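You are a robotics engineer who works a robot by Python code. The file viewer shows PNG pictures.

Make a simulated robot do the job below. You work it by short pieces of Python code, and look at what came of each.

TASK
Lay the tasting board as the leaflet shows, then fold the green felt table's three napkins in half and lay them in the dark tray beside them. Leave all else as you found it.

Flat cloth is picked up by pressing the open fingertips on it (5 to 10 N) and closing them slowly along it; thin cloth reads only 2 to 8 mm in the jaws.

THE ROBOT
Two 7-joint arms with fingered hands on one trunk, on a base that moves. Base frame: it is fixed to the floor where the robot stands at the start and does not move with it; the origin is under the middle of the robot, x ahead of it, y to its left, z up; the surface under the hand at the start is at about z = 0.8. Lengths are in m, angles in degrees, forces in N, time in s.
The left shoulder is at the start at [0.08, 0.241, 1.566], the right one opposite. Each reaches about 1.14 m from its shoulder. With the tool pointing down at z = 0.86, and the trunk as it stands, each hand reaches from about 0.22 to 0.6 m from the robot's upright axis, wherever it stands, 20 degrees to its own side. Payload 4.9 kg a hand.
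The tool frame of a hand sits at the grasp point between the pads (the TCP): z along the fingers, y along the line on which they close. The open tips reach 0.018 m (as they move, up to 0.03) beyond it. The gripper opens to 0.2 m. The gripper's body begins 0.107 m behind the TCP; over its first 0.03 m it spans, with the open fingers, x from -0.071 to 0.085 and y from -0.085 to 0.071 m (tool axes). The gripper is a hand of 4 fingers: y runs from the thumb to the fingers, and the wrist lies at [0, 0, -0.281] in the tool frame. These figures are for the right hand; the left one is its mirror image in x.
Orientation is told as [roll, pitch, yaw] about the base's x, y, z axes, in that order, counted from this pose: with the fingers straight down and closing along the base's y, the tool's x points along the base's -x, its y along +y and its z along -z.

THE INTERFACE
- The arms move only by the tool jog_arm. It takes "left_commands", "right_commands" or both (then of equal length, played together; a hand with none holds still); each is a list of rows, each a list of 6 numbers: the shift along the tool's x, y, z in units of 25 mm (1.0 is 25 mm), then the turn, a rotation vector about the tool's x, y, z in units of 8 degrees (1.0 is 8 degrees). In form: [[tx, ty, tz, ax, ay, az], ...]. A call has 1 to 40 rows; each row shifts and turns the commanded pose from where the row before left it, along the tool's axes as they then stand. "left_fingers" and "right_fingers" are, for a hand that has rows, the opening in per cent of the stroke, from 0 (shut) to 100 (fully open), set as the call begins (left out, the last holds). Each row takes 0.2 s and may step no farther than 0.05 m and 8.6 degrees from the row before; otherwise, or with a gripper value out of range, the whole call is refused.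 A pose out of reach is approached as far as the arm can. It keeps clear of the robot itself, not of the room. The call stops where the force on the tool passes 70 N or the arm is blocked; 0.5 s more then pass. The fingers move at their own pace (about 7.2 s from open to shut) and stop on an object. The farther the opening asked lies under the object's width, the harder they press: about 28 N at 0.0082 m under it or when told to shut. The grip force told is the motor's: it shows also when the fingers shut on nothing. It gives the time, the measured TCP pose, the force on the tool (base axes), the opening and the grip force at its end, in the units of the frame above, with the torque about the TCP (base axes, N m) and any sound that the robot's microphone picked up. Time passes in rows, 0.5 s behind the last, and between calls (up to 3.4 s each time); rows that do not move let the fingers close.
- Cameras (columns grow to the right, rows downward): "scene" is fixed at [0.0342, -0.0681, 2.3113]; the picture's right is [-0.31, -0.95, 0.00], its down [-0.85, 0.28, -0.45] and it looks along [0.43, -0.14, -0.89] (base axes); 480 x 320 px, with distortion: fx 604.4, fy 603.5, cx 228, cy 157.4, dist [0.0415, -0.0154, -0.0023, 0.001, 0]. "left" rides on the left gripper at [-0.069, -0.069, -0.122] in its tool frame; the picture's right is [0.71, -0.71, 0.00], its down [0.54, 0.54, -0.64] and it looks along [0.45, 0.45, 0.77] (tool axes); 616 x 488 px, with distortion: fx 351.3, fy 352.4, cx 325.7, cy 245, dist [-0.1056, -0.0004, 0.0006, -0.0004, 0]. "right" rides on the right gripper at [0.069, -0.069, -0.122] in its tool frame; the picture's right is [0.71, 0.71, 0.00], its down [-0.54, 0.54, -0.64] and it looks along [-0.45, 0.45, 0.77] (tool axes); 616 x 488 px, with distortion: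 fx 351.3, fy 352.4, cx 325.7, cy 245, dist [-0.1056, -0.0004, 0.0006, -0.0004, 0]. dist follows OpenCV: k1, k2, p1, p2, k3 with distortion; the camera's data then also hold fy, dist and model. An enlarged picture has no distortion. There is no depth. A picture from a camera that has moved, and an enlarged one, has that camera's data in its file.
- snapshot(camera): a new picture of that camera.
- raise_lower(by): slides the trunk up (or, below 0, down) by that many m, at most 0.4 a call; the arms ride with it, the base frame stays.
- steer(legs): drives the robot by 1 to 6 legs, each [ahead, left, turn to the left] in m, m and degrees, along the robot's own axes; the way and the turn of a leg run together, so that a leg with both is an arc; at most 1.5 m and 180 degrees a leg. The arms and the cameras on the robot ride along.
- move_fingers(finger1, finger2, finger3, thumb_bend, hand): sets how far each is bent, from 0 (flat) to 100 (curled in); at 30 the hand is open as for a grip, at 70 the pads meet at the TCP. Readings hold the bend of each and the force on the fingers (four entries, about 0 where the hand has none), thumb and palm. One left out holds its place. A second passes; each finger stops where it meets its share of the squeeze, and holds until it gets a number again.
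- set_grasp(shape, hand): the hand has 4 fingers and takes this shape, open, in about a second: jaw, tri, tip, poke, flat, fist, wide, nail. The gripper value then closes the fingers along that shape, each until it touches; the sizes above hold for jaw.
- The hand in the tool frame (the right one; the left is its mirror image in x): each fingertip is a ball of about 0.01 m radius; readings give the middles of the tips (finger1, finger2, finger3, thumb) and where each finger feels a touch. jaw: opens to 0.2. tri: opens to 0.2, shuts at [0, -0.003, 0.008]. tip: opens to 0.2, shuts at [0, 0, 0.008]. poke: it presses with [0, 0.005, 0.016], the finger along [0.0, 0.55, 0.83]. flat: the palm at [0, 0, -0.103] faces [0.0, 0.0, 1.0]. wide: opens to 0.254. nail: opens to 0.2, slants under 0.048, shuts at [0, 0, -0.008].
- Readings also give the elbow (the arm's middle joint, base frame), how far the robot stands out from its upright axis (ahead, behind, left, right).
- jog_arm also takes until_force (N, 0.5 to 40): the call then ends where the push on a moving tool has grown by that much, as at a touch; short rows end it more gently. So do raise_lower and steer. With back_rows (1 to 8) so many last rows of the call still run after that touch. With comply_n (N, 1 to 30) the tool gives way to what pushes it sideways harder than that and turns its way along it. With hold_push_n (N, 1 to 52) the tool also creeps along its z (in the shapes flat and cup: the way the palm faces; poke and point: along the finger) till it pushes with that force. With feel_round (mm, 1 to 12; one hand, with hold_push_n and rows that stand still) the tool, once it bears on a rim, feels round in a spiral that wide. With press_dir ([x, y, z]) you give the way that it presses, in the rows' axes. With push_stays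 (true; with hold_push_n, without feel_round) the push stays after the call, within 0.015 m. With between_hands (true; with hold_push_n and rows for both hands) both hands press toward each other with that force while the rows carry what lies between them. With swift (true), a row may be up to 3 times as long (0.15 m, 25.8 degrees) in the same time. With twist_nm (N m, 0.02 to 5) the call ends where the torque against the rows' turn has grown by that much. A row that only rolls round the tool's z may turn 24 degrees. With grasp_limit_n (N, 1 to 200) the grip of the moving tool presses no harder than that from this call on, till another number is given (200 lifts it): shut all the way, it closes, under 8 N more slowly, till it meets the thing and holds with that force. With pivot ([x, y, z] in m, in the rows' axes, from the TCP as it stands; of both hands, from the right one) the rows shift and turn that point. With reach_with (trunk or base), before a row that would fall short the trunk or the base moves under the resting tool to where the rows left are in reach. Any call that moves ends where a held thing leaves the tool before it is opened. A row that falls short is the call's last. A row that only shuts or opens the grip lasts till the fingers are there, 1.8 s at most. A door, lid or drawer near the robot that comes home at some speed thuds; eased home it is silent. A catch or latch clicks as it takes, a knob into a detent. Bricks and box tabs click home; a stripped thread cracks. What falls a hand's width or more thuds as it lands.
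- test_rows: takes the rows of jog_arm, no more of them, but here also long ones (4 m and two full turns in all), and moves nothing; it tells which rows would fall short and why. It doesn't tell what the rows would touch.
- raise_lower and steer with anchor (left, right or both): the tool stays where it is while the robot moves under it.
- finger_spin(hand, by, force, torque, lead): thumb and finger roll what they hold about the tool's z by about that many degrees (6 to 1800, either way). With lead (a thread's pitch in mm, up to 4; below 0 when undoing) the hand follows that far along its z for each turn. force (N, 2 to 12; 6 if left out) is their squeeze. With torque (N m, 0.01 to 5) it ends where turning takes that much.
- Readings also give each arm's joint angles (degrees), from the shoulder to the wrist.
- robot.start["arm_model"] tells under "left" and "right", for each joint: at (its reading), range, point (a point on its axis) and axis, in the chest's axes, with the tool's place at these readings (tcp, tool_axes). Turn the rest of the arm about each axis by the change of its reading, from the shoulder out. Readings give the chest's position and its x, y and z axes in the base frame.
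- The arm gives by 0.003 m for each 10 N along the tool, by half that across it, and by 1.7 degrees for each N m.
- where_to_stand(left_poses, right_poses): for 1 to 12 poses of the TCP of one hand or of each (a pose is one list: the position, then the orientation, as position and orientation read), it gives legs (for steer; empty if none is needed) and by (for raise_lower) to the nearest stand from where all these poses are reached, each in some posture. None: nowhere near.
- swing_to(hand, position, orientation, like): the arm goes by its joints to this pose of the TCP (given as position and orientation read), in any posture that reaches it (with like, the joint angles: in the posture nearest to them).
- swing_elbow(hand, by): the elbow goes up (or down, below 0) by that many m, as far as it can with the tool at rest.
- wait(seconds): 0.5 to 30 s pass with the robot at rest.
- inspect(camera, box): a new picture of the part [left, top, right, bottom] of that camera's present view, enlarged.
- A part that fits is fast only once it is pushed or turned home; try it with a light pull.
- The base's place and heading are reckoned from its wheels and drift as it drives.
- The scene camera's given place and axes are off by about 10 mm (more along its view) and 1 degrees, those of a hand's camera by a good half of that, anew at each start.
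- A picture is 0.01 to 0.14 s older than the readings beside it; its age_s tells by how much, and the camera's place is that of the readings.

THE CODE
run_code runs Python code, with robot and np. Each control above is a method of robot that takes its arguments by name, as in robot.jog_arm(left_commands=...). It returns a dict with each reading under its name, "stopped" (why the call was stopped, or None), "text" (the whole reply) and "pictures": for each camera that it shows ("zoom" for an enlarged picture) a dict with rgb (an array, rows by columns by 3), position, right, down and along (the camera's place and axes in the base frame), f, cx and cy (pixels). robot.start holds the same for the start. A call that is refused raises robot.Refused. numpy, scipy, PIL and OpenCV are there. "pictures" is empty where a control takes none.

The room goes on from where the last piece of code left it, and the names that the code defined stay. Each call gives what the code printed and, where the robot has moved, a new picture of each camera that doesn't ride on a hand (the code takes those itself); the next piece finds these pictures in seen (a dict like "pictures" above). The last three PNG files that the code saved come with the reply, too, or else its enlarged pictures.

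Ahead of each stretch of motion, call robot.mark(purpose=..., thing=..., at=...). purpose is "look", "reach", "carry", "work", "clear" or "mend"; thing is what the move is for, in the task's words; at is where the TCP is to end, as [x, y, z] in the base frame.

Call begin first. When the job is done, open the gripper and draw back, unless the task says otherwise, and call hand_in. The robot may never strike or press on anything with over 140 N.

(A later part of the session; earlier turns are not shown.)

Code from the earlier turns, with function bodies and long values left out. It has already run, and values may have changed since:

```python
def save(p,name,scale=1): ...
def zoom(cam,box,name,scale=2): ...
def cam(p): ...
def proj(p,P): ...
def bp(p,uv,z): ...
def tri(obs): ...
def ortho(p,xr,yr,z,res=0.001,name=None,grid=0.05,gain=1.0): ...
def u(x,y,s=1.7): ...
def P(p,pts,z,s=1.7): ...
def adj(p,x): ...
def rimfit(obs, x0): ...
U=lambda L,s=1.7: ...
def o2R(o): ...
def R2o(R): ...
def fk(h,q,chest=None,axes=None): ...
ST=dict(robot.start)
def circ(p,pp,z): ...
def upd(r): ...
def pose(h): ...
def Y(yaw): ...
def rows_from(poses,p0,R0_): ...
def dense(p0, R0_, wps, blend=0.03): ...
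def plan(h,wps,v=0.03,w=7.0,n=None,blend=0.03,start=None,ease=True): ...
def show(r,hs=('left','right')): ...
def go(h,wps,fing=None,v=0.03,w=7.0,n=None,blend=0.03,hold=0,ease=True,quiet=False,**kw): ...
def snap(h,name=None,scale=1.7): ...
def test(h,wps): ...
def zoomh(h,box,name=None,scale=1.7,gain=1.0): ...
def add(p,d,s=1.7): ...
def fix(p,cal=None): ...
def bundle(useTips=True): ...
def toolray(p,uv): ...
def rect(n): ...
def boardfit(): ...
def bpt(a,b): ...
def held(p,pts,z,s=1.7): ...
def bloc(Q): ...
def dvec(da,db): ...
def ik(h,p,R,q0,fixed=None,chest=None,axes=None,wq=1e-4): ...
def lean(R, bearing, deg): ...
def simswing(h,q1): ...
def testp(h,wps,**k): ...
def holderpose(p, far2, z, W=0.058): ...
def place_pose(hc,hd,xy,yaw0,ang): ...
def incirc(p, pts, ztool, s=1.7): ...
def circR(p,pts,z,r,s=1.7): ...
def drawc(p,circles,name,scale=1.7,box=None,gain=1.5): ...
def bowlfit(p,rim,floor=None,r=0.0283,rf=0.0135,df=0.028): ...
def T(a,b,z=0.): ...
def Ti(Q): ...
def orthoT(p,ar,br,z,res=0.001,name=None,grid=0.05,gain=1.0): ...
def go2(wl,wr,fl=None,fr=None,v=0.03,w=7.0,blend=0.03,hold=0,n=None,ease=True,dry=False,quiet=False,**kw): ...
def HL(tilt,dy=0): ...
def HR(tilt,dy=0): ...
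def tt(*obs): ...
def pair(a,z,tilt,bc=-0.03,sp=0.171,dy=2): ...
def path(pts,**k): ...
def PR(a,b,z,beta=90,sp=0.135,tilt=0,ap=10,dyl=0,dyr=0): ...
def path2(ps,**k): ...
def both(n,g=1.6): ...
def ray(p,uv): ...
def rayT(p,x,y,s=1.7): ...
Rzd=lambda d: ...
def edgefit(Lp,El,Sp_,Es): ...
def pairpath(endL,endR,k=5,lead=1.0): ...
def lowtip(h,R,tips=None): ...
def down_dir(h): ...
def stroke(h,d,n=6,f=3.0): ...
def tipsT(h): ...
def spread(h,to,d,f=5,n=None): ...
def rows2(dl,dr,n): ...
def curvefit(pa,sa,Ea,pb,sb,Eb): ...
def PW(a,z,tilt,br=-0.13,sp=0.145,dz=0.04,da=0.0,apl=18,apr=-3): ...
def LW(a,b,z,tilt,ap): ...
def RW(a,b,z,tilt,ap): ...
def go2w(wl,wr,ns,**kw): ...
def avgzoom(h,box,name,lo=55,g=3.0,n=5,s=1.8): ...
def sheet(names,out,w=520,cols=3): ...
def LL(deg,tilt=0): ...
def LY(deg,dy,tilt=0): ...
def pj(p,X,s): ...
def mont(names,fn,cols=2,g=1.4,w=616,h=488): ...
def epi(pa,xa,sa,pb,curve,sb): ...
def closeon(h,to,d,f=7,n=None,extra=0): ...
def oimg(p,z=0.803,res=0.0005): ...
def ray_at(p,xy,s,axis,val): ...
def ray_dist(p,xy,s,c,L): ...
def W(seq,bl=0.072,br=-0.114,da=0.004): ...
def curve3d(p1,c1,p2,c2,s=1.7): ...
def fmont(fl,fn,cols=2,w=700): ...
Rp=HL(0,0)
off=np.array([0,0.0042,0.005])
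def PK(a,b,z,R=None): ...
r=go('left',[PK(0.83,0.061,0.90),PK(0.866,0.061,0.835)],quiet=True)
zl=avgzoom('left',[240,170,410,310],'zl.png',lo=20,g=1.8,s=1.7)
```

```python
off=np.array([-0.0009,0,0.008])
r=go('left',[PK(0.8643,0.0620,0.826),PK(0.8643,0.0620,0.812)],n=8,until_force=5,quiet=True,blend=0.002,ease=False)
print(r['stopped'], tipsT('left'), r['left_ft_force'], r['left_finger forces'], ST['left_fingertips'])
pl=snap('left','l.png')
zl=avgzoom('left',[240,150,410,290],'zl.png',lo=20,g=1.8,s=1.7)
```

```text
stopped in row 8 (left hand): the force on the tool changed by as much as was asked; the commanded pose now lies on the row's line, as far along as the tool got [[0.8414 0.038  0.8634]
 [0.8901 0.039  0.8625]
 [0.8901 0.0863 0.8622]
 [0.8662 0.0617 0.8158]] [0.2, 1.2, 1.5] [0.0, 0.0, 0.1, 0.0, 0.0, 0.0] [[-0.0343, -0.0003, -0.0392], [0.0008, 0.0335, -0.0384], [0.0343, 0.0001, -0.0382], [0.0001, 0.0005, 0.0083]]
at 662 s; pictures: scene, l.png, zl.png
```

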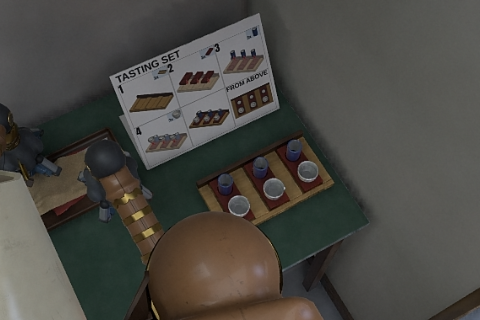

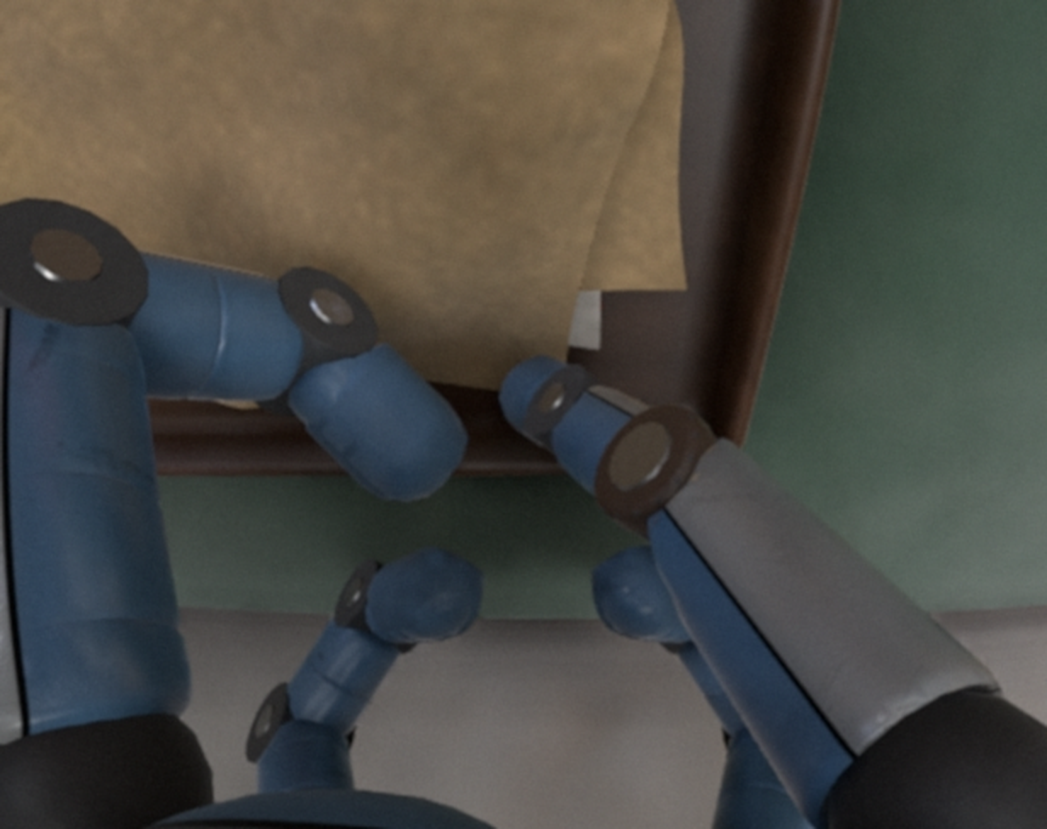

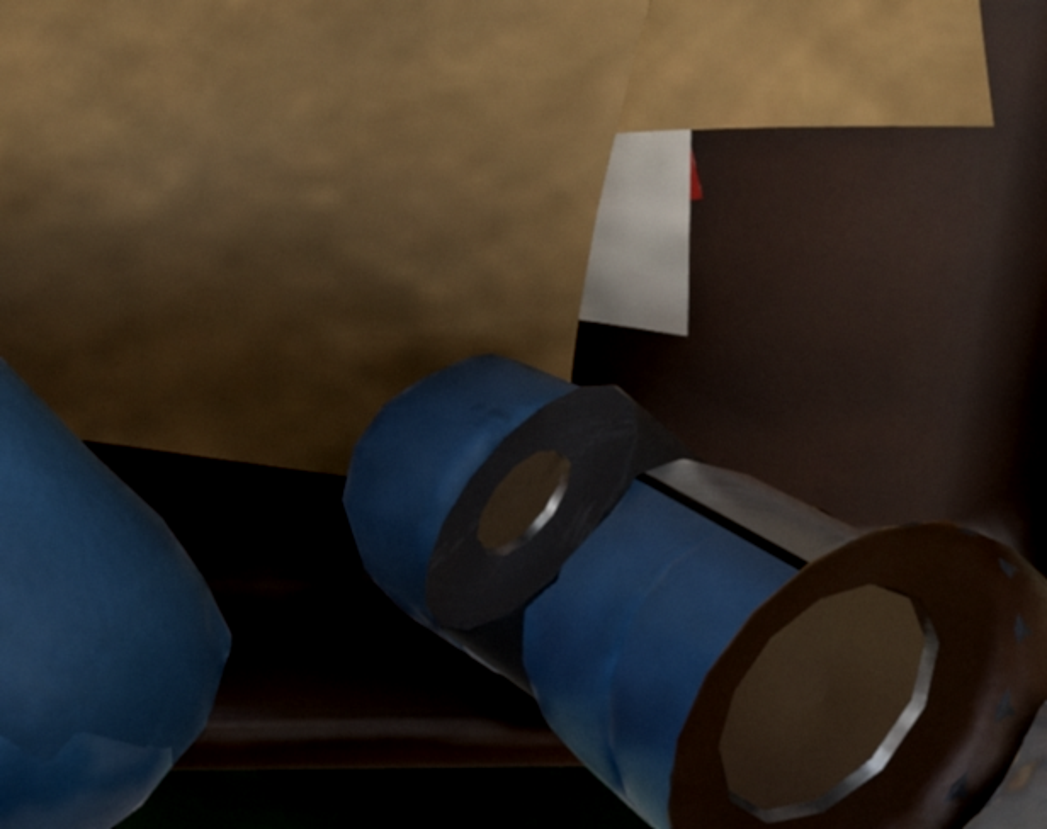

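```python
robot.mark(purpose='work',thing='tan napkin',at=list(map(float,T(0.862,0.09,0.824))))
def pslide(da,db,n=6,f=3.5,pre=2):
    p,R=pose('left')
    d=T(da,db,0)-T(0,0,0); dt=R.T@d
    rows=[[0]*6]*pre+[list(map(float,dt/n/0.025))+[0,0,0]]*n
    r=robot.jog_arm(left_commands=rows,hold_push_n=f,press_dir=[float(x) for x in R.T@np.array([0,0,-1.])]); upd(r)
    print(r['stopped'], tipsT('left')[3], r['left_ft_force'], r['left_finger forces'])
    return r
r=pslide(-0.001,0.015)
pl=snap('left','l.png'); pr=snap('right','r.png')
zl=avgzoom('left',[240,150,410,290],'zl.png',lo=20,g=1.8,s=1.7)
```

```text
None [0.8655 0.078  0.8159] [2.2, -0.3, 4.6] [0.0, 0.0, 0.0, 0.0, 0.0, 0.0]
at 664 s; pictures: scene, l.png, r.png, zl.png
```

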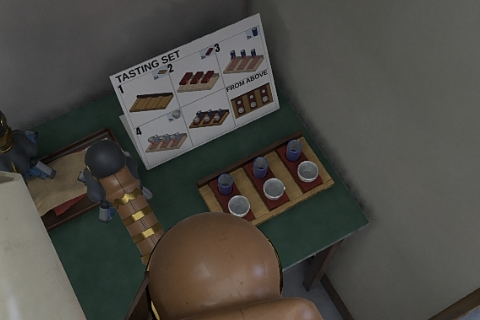

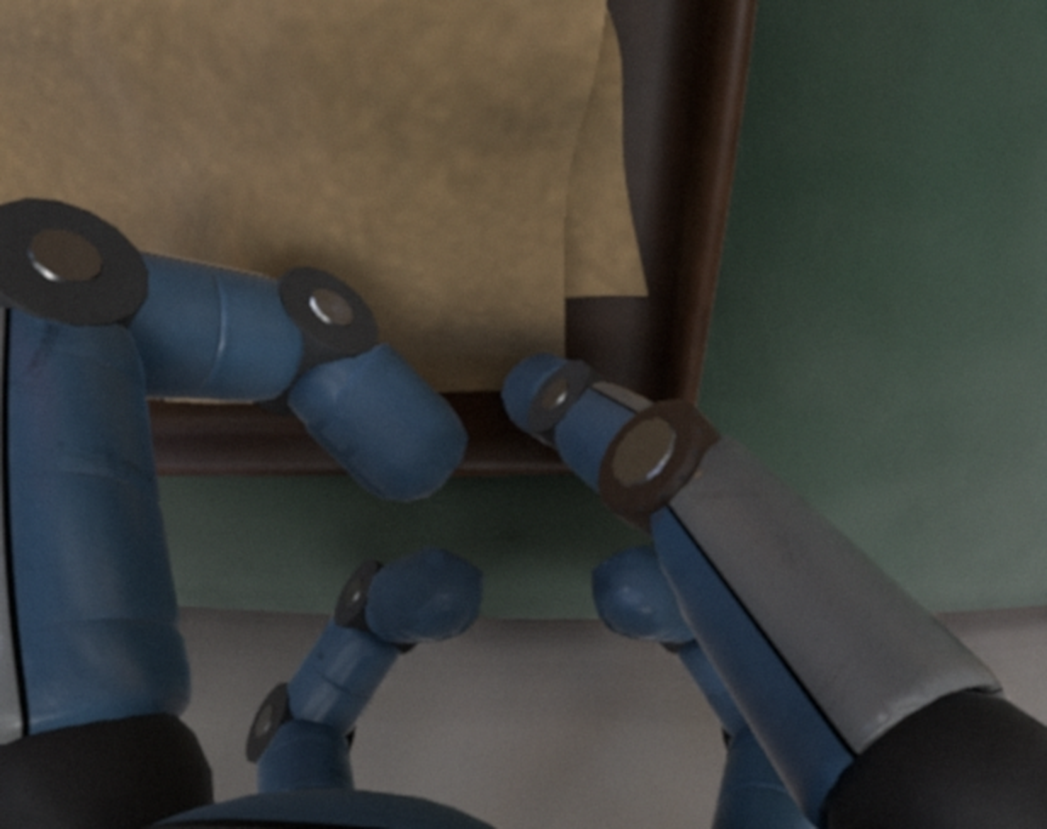

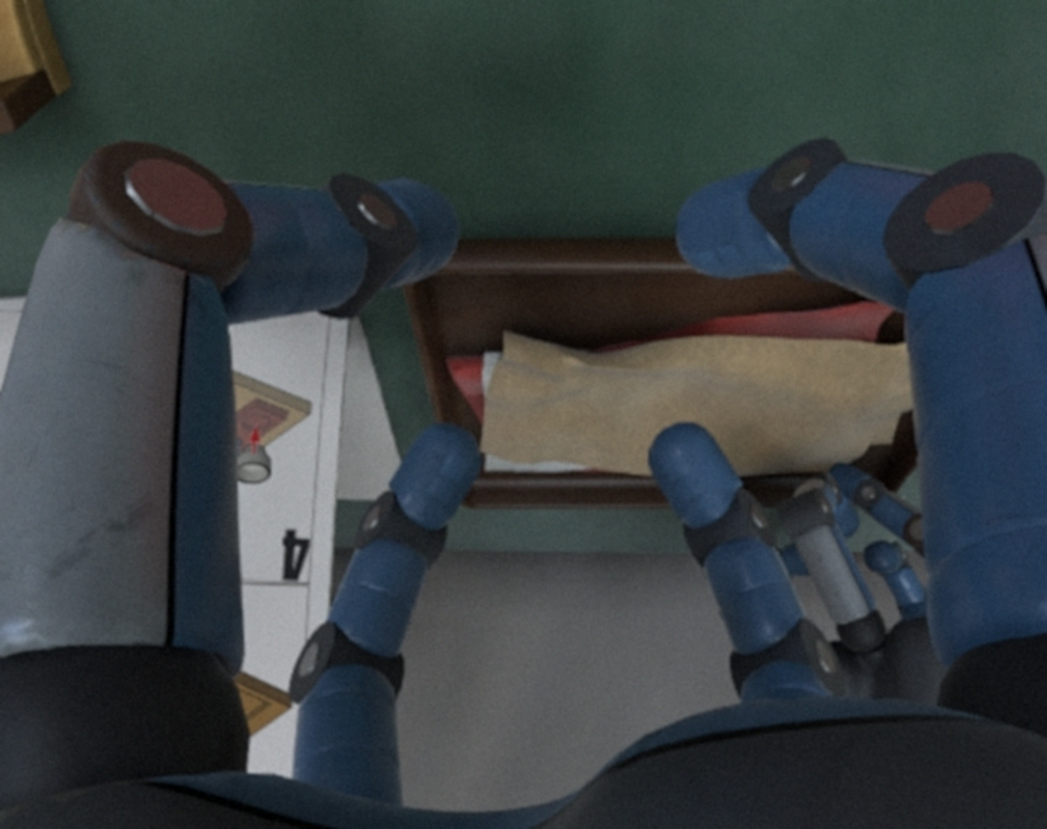

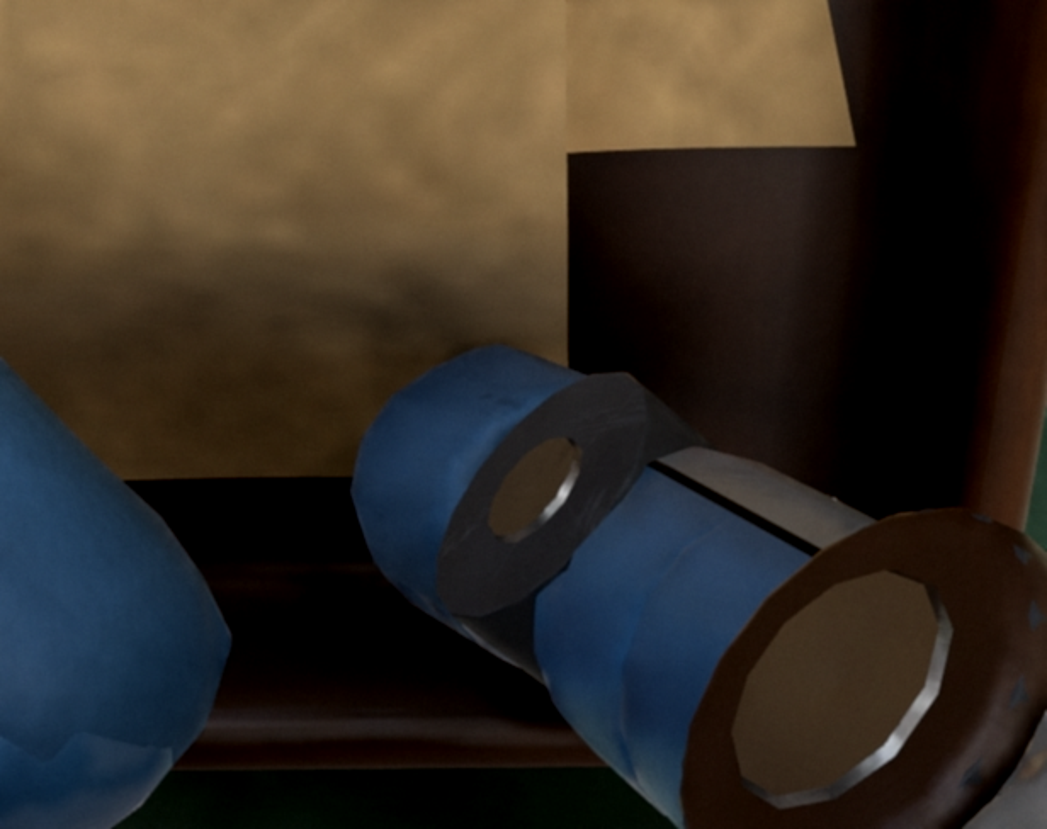

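```python
print('lower left',Ti(P(fix(zl),[(856,146)],0.806,1.7)),'top edge',Ti(P(fix(zl),[(568,153),(568,360),(350,477),(130,480)],0.807,1.7)))
zr=avgzoom('right',[250,170,420,310],'zr.png',lo=20,g=1.6,s=1.7)
zr2=avgzoom('right',[390,170,560,310],'zr2.png',lo=20,g=1.6,s=1.7)
```

```text
lower left [[0.8385 0.1062 0.806 ]] top edge [[0.8386 0.0846 0.807 ]
 [0.8571 0.085  0.807 ]
 [0.8689 0.067  0.807 ]
 [0.8693 0.0486 0.807 ]]
at 664 s; pictures: zr.png, zr2.png
```

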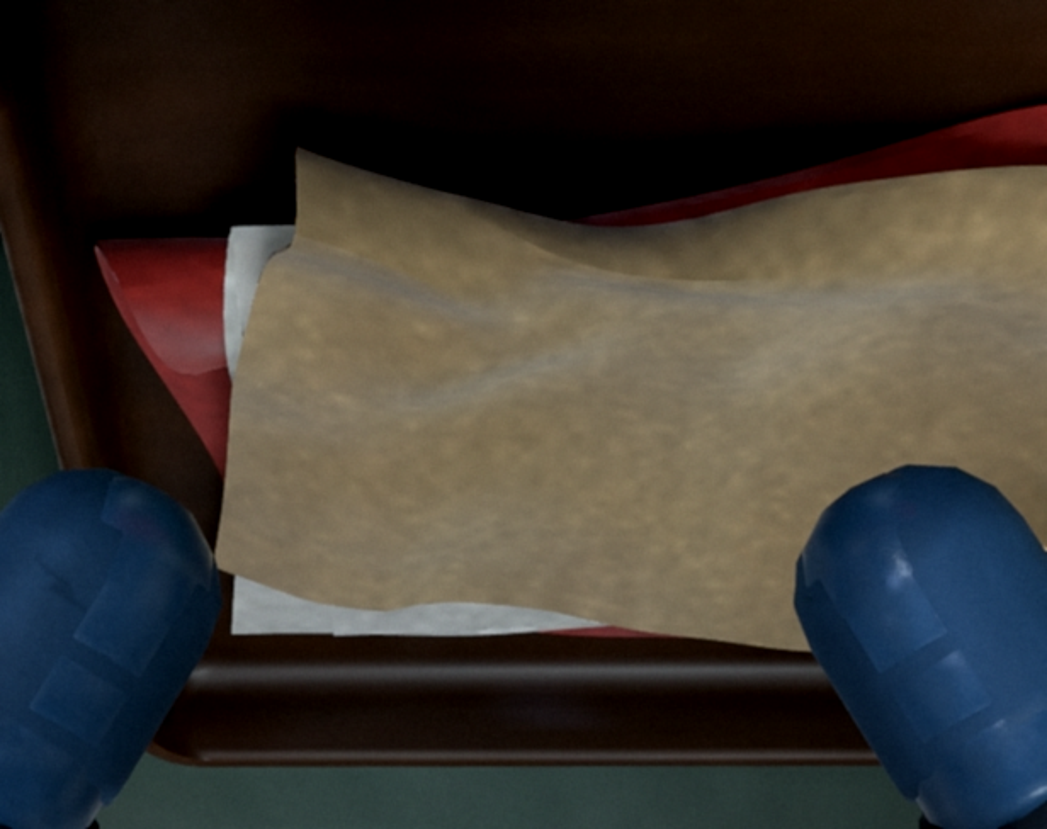

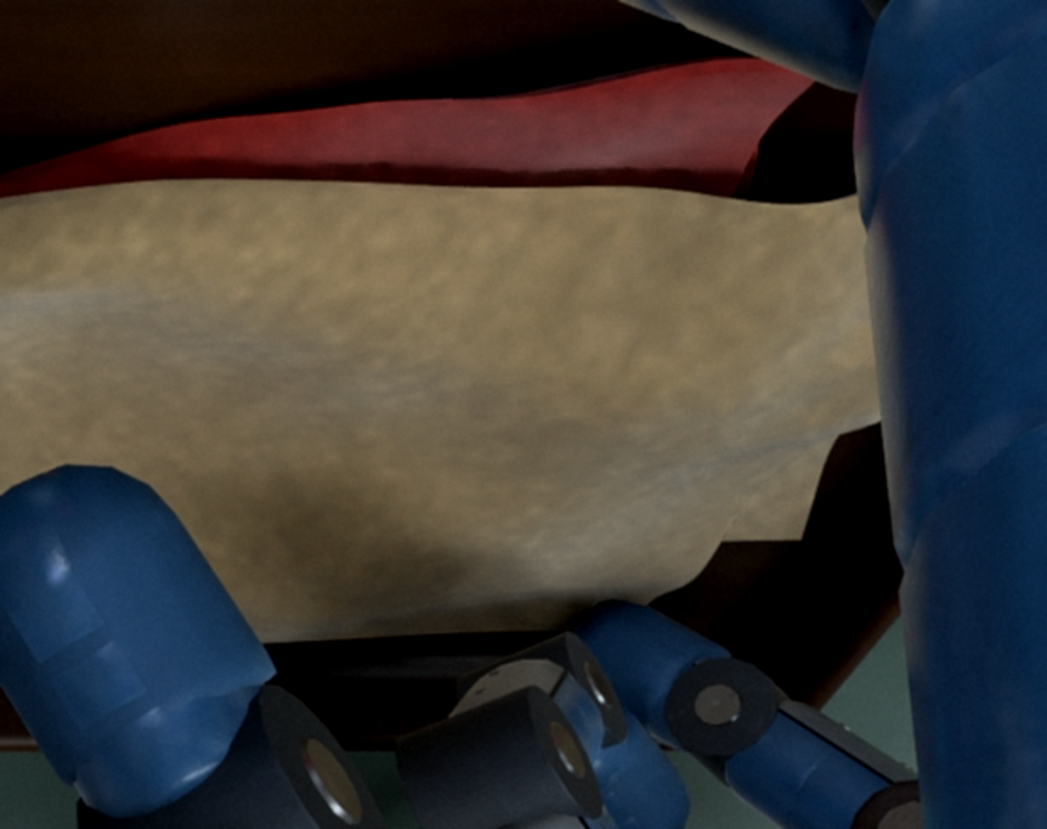

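```python
def ppath(ds,f=3.5):
    p,R=pose('left'); rows=[]
    for da,db in ds:
        dt=R.T@(T(da,db,0)-T(0,0,0)); rows.append(list(map(float,dt/0.025))+[0,0,0])
    r=robot.jog_arm(left_commands=rows,hold_push_n=f,press_dir=[float(x) for x in R.T@np.array([0,0,-1.])]); upd(r)
    print(r['stopped'], tipsT('left')[3], r['left_ft_force'])
    return r
r=ppath([(0,0.002),(0,0.003),(-0.0005,0.003),(-0.001,0.003),(-0.002,0.002),(-0.003,0.0015),(-0.003,0.0005),(-0.002,0)])
pl=snap('left','l.png')
zr=avgzoom('right',[250,170,420,310],'zr.png',lo=20,g=1.6,s=1.7)
zl=avgzoom('left',[240,150,410,290],'zl.png',lo=20,g=1.8,s=1.7)
```

```text
None [0.854  0.0935 0.8157] [2.4, 0.6, 3.0]
at 666 s; pictures: scene, l.png, zr.png, zl.png
```

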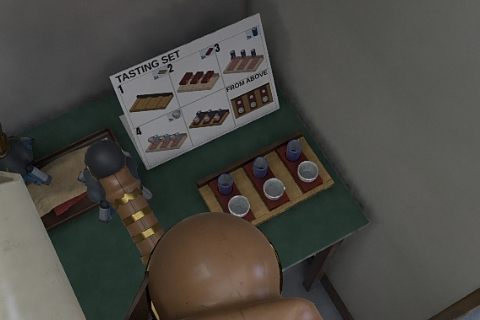

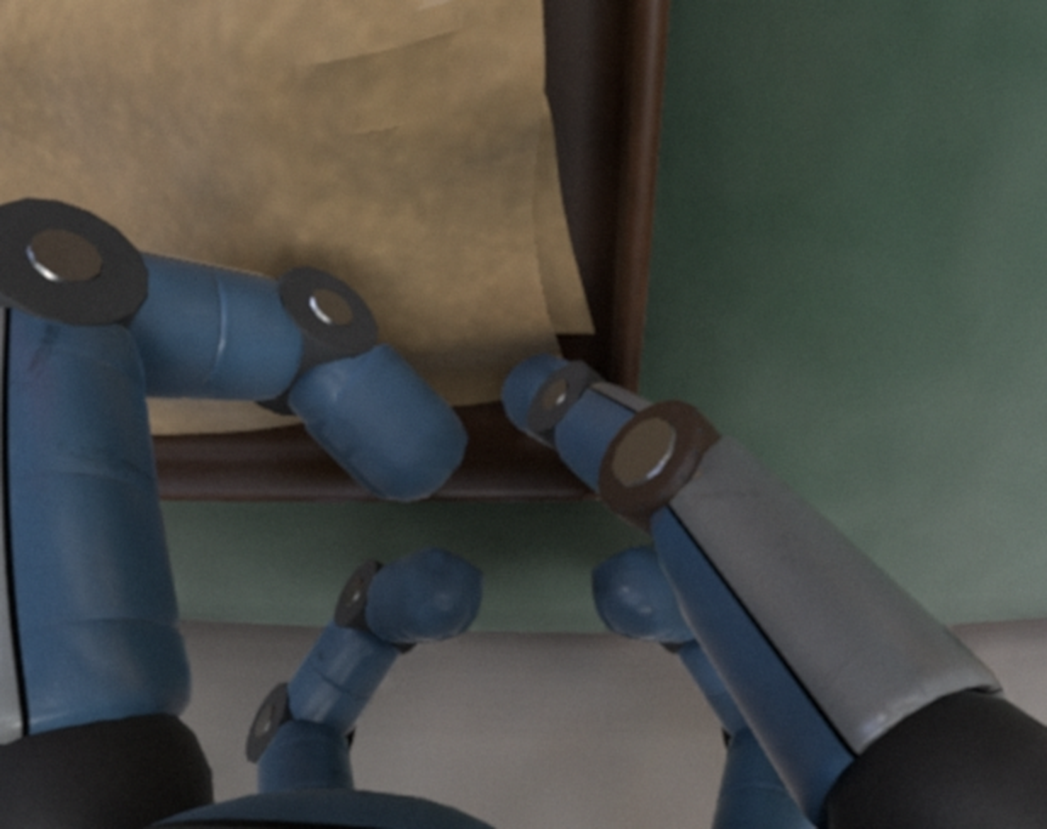

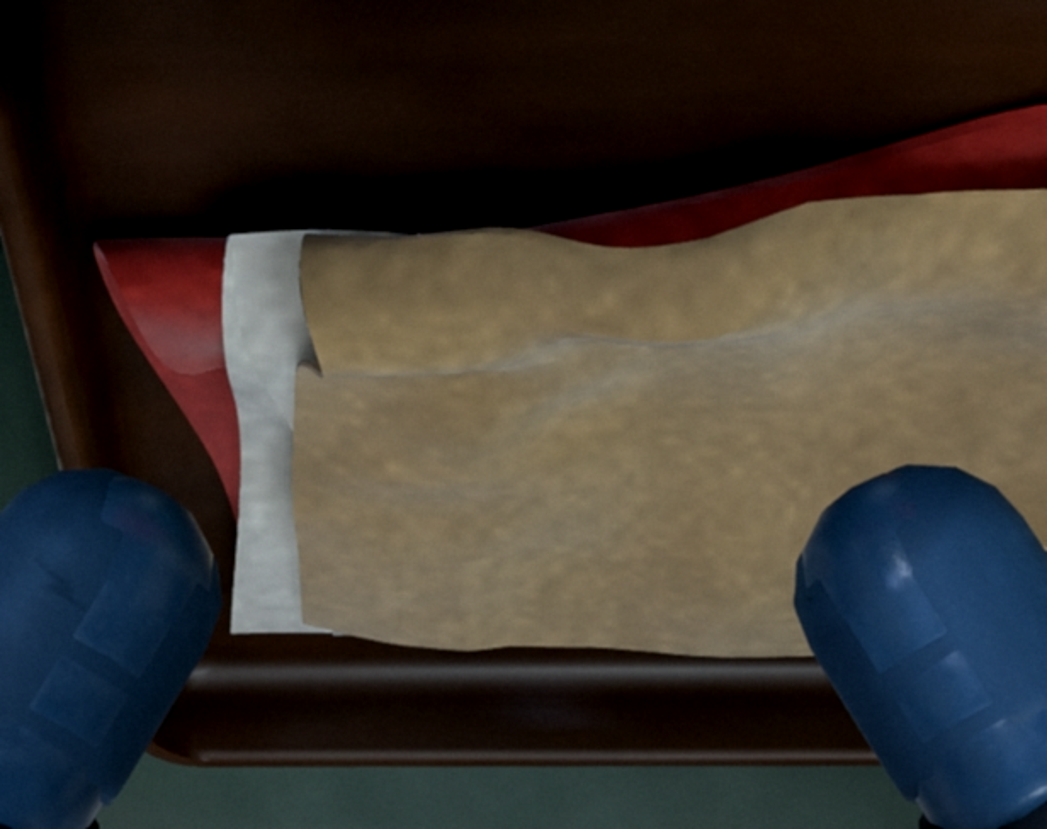

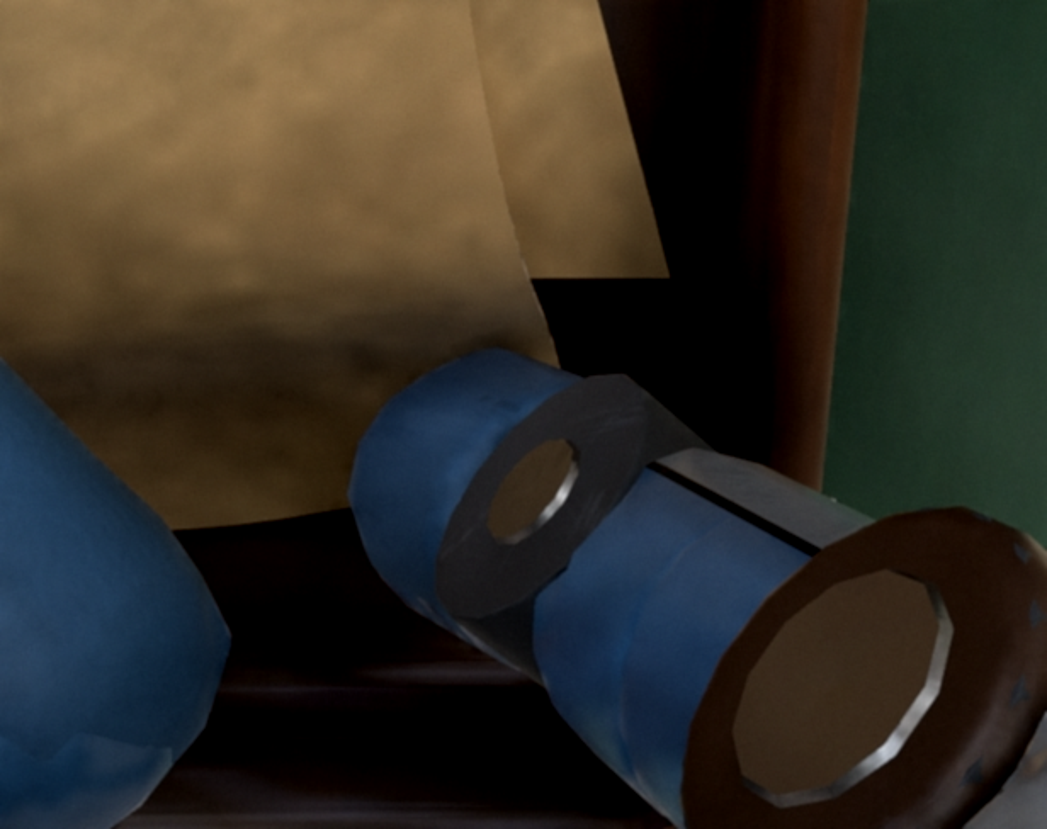

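```python
wl,wr=W([(0.66,0.93,10)],bl=0.085,br=-0.114)
robot.mark(purpose='clear',thing='tan napkin',at=list(map(float,wl[-1][0])))
r=go('left',[PK(0.854,0.0935,0.85),PK(0.82,0.09,0.905),wl[-1]],quiet=True,blend=0.015)
print(r['stopped'])
pz=avgzoom('scene',[15,115,150,235],'z.png',s=2.2)
pl=snap('left','l.png'); pr=snap('right','r.png')
```

```text
None
at 669 s; pictures: scene, z.png, l.png, r.png
```

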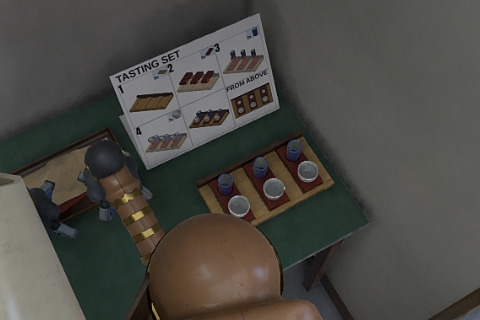

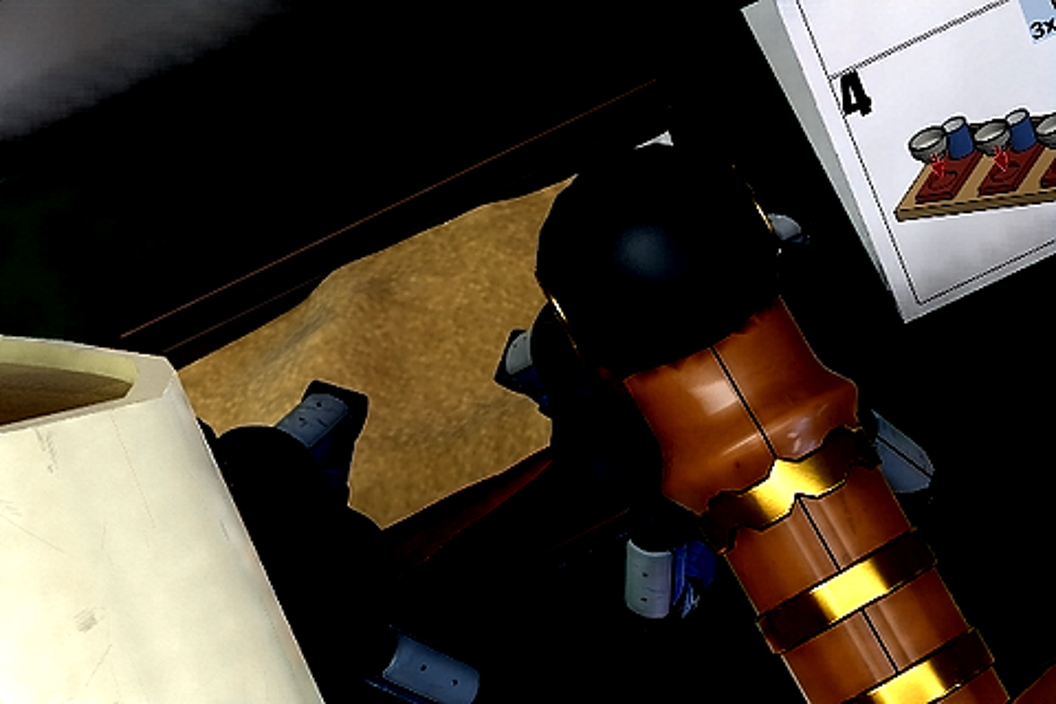

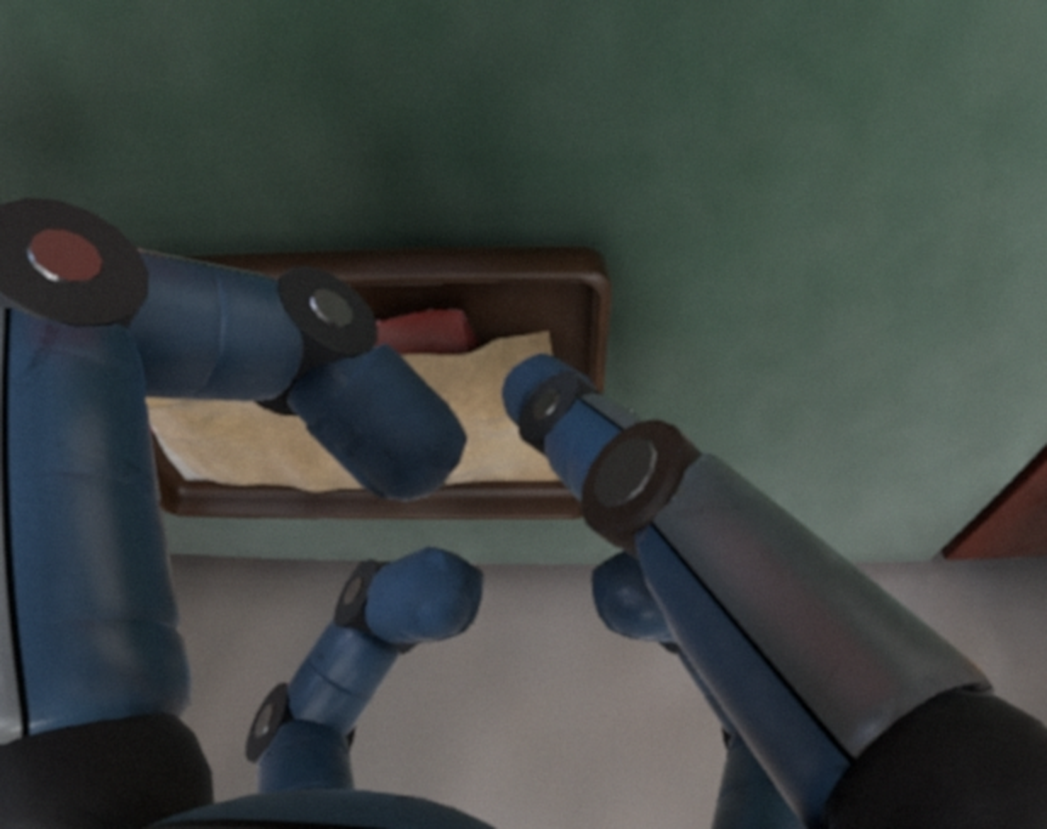

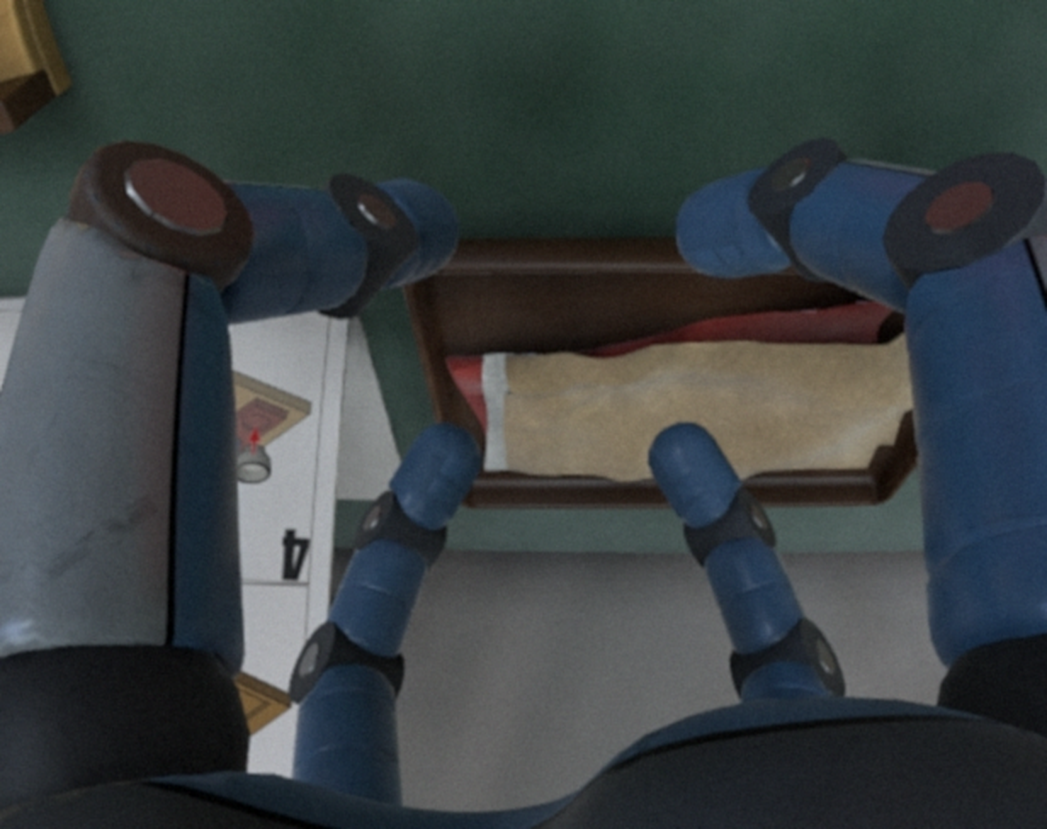

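```python
r=robot.set_grasp(shape='jaw',hand='left'); upd(r)
pl=snap('left','l.png')
zr=avgzoom('right',[250,170,420,310],'zr.png',lo=20,g=1.6,s=1.7)
zr2=avgzoom('right',[390,170,560,310],'zr2.png',lo=20,g=1.6,s=1.7)
zl=avgzoom('left',[215,170,385,310],'zl.png',lo=20,g=1.6,s=1.7)
```

```text
at 670 s; pictures: scene, zr.png, zr2.png, zl.png
```

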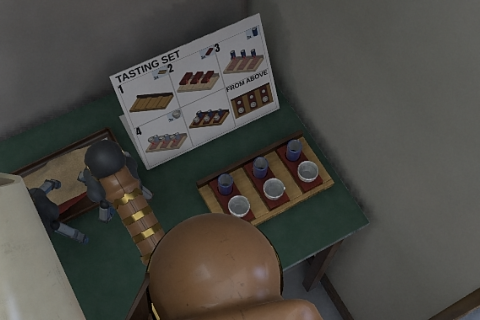

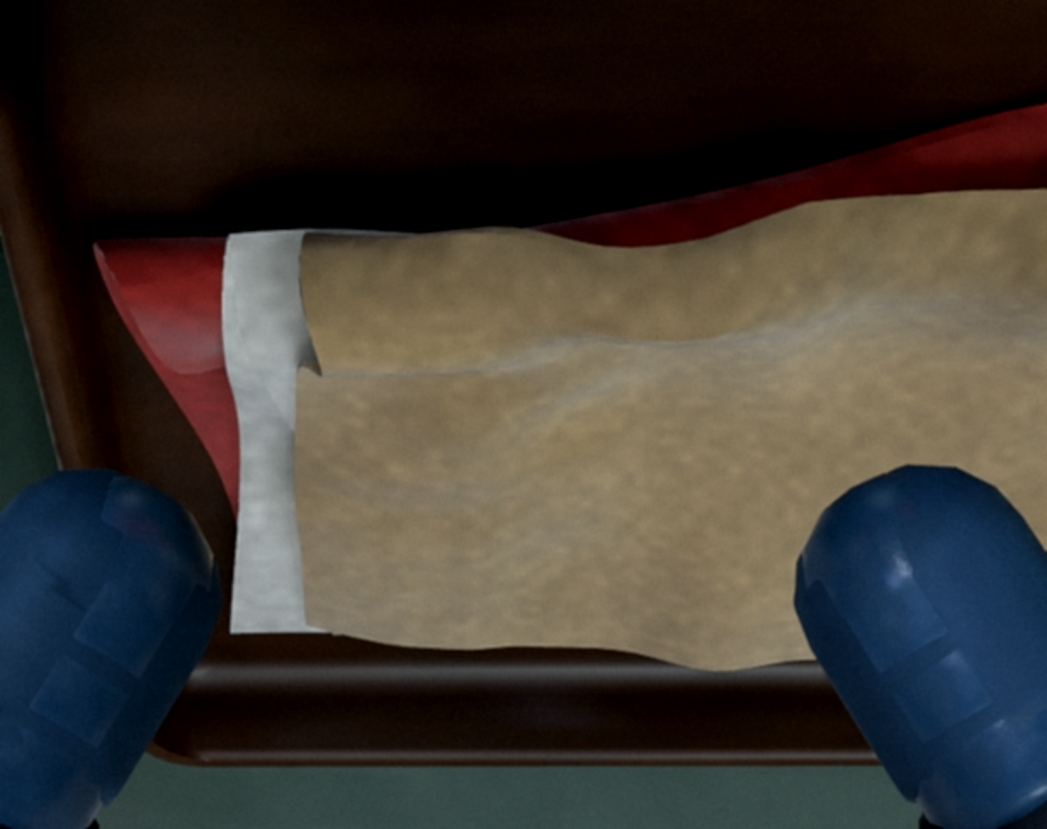

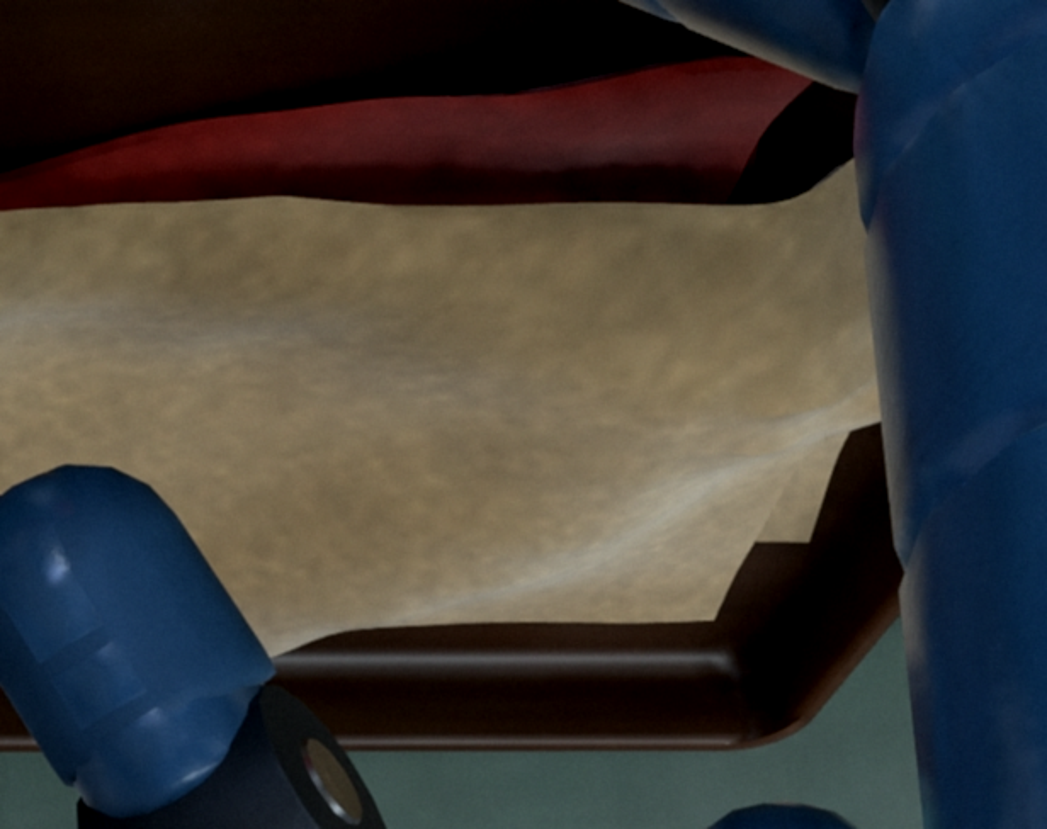

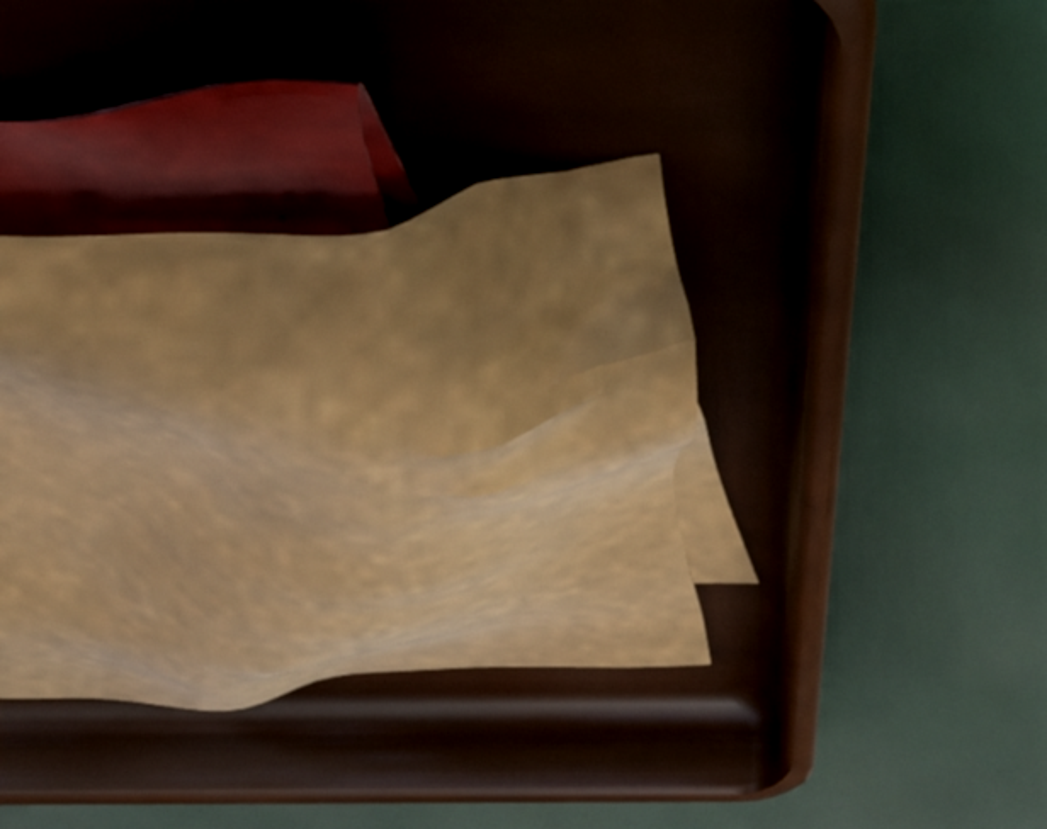

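```python
a_=tt((zl,(711,664),1.7),(zr2,(715,620),1.7)); b_=tt((zl,(759,583),1.7),(zr2,(810,542),1.7))
print('top left',a_,'low left',b_,np.linalg.norm(a_[0]-b_[0]))
print('fold left',Ti(P(fix(zl),[(660,154)],0.81,1.7)))
print('right: top corner, fold end',Ti(P(fix(zr),[(307,623),(303,236)],0.81,1.7)))
zl3=avgzoom('left',[75,170,245,310],'zl3.png',lo=20,g=1.6,s=1.7)
pl=snap('left','l.png')
```

```text
top left (array([0.8652, 0.0999, 0.8072]), np.float64(0.0015)) low left (array([0.8408, 0.108 , 0.806 ]), np.float64(0.0015)) 0.02576880712321026
fold left [[0.7321 0.0886 0.81  ]]
right: top corner, fold end [[ 0.8673 -0.1443  0.81  ]
 [ 0.7653 -0.1404  0.81  ]]
at 670 s; pictures: zl3.png, l.png
```

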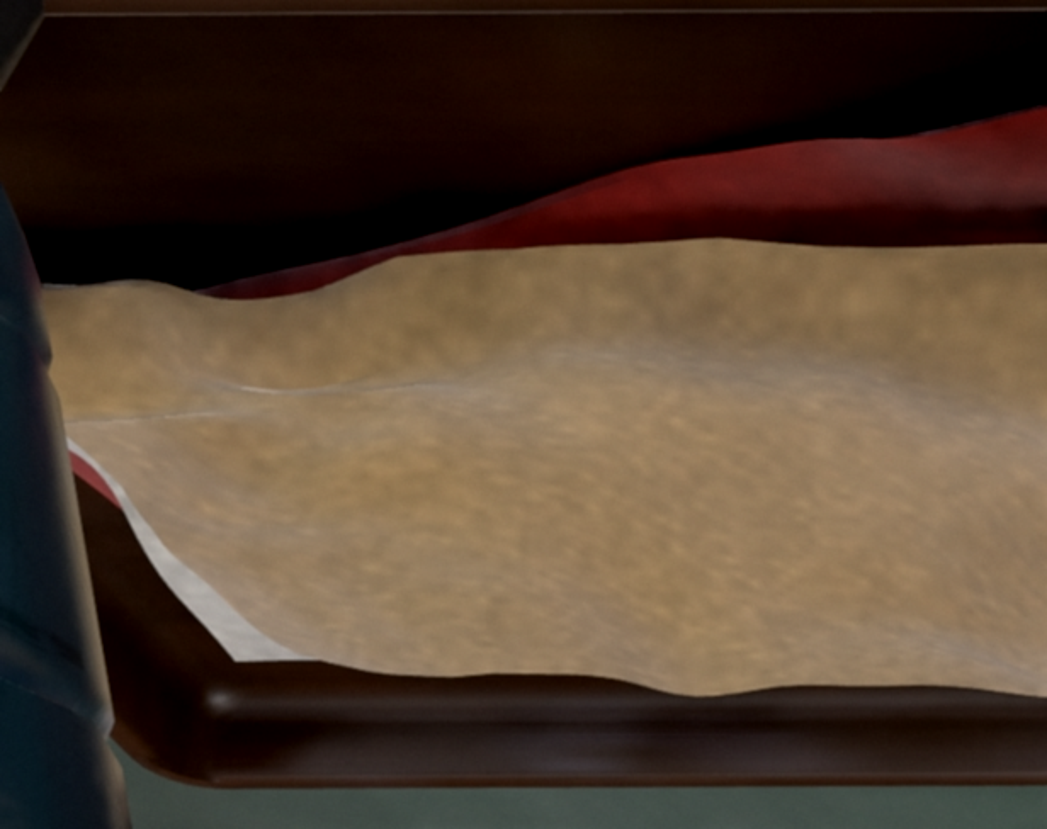

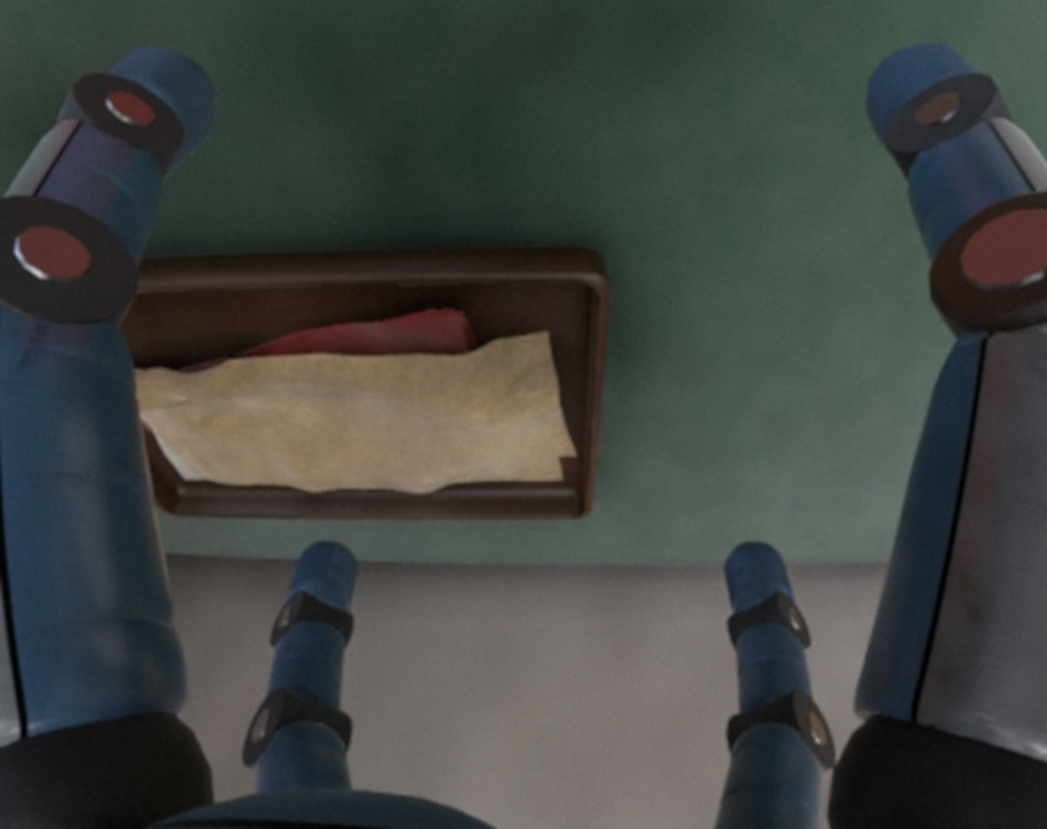

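```python
zr4=avgzoom('right',[275,195,365,285],'zr4.png',lo=60,g=3.0,n=8,s=1.7)
zl4=avgzoom('left',[72,205,162,295],'zl4.png',lo=60,g=2.6,n=8,s=1.7)
for q in [(62,422),(40,424),(20,426)]:
    print(tt((zr,(321,376),1.7),(zl3,q,1.7)))
for z in (0.82,0.83,0.84): print(z,Ti(P(fix(zr),[(321,376),(570,338),(870,300)],z,1.7)), Ti(P(fix(zl3),[(65,422),(270,392),(600,345)],z,1.7)))
```

```text
(array([ 0.7791, -0.1376,  0.8235]), np.float64(0.0019))
(array([ 0.7753, -0.1373,  0.8271]), np.float64(0.0018))
(array([ 0.7719, -0.137 ,  0.8303]), np.float64(0.0017))
0.82 [[ 0.7859 -0.138   0.82  ]
 [ 0.7765 -0.0996  0.82  ]
 [ 0.7672 -0.0551  0.82  ]] [[ 0.7802 -0.1393  0.82  ]
 [ 0.7725 -0.103   0.82  ]
 [ 0.761  -0.0472  0.82  ]]
0.83 [[ 0.7747 -0.1371  0.83  ]
 [ 0.7657 -0.1004  0.83  ]
 [ 0.7569 -0.058   0.83  ]] [[ 0.7686 -0.1285  0.83  ]
 [ 0.7613 -0.094   0.83  ]
 [ 0.7503 -0.0408  0.83  ]]
0.84 [[ 0.7636 -0.1361  0.84  ]
 [ 0.755  -0.1013  0.84  ]
 [ 0.7466 -0.061   0.84  ]] [[ 0.757  -0.1177  0.84  ]
 [ 0.7501 -0.0849  0.84  ]
 [ 0.7397 -0.0344  0.84  ]]
at 670 s; pictures: zr4.png, zl4.png
```

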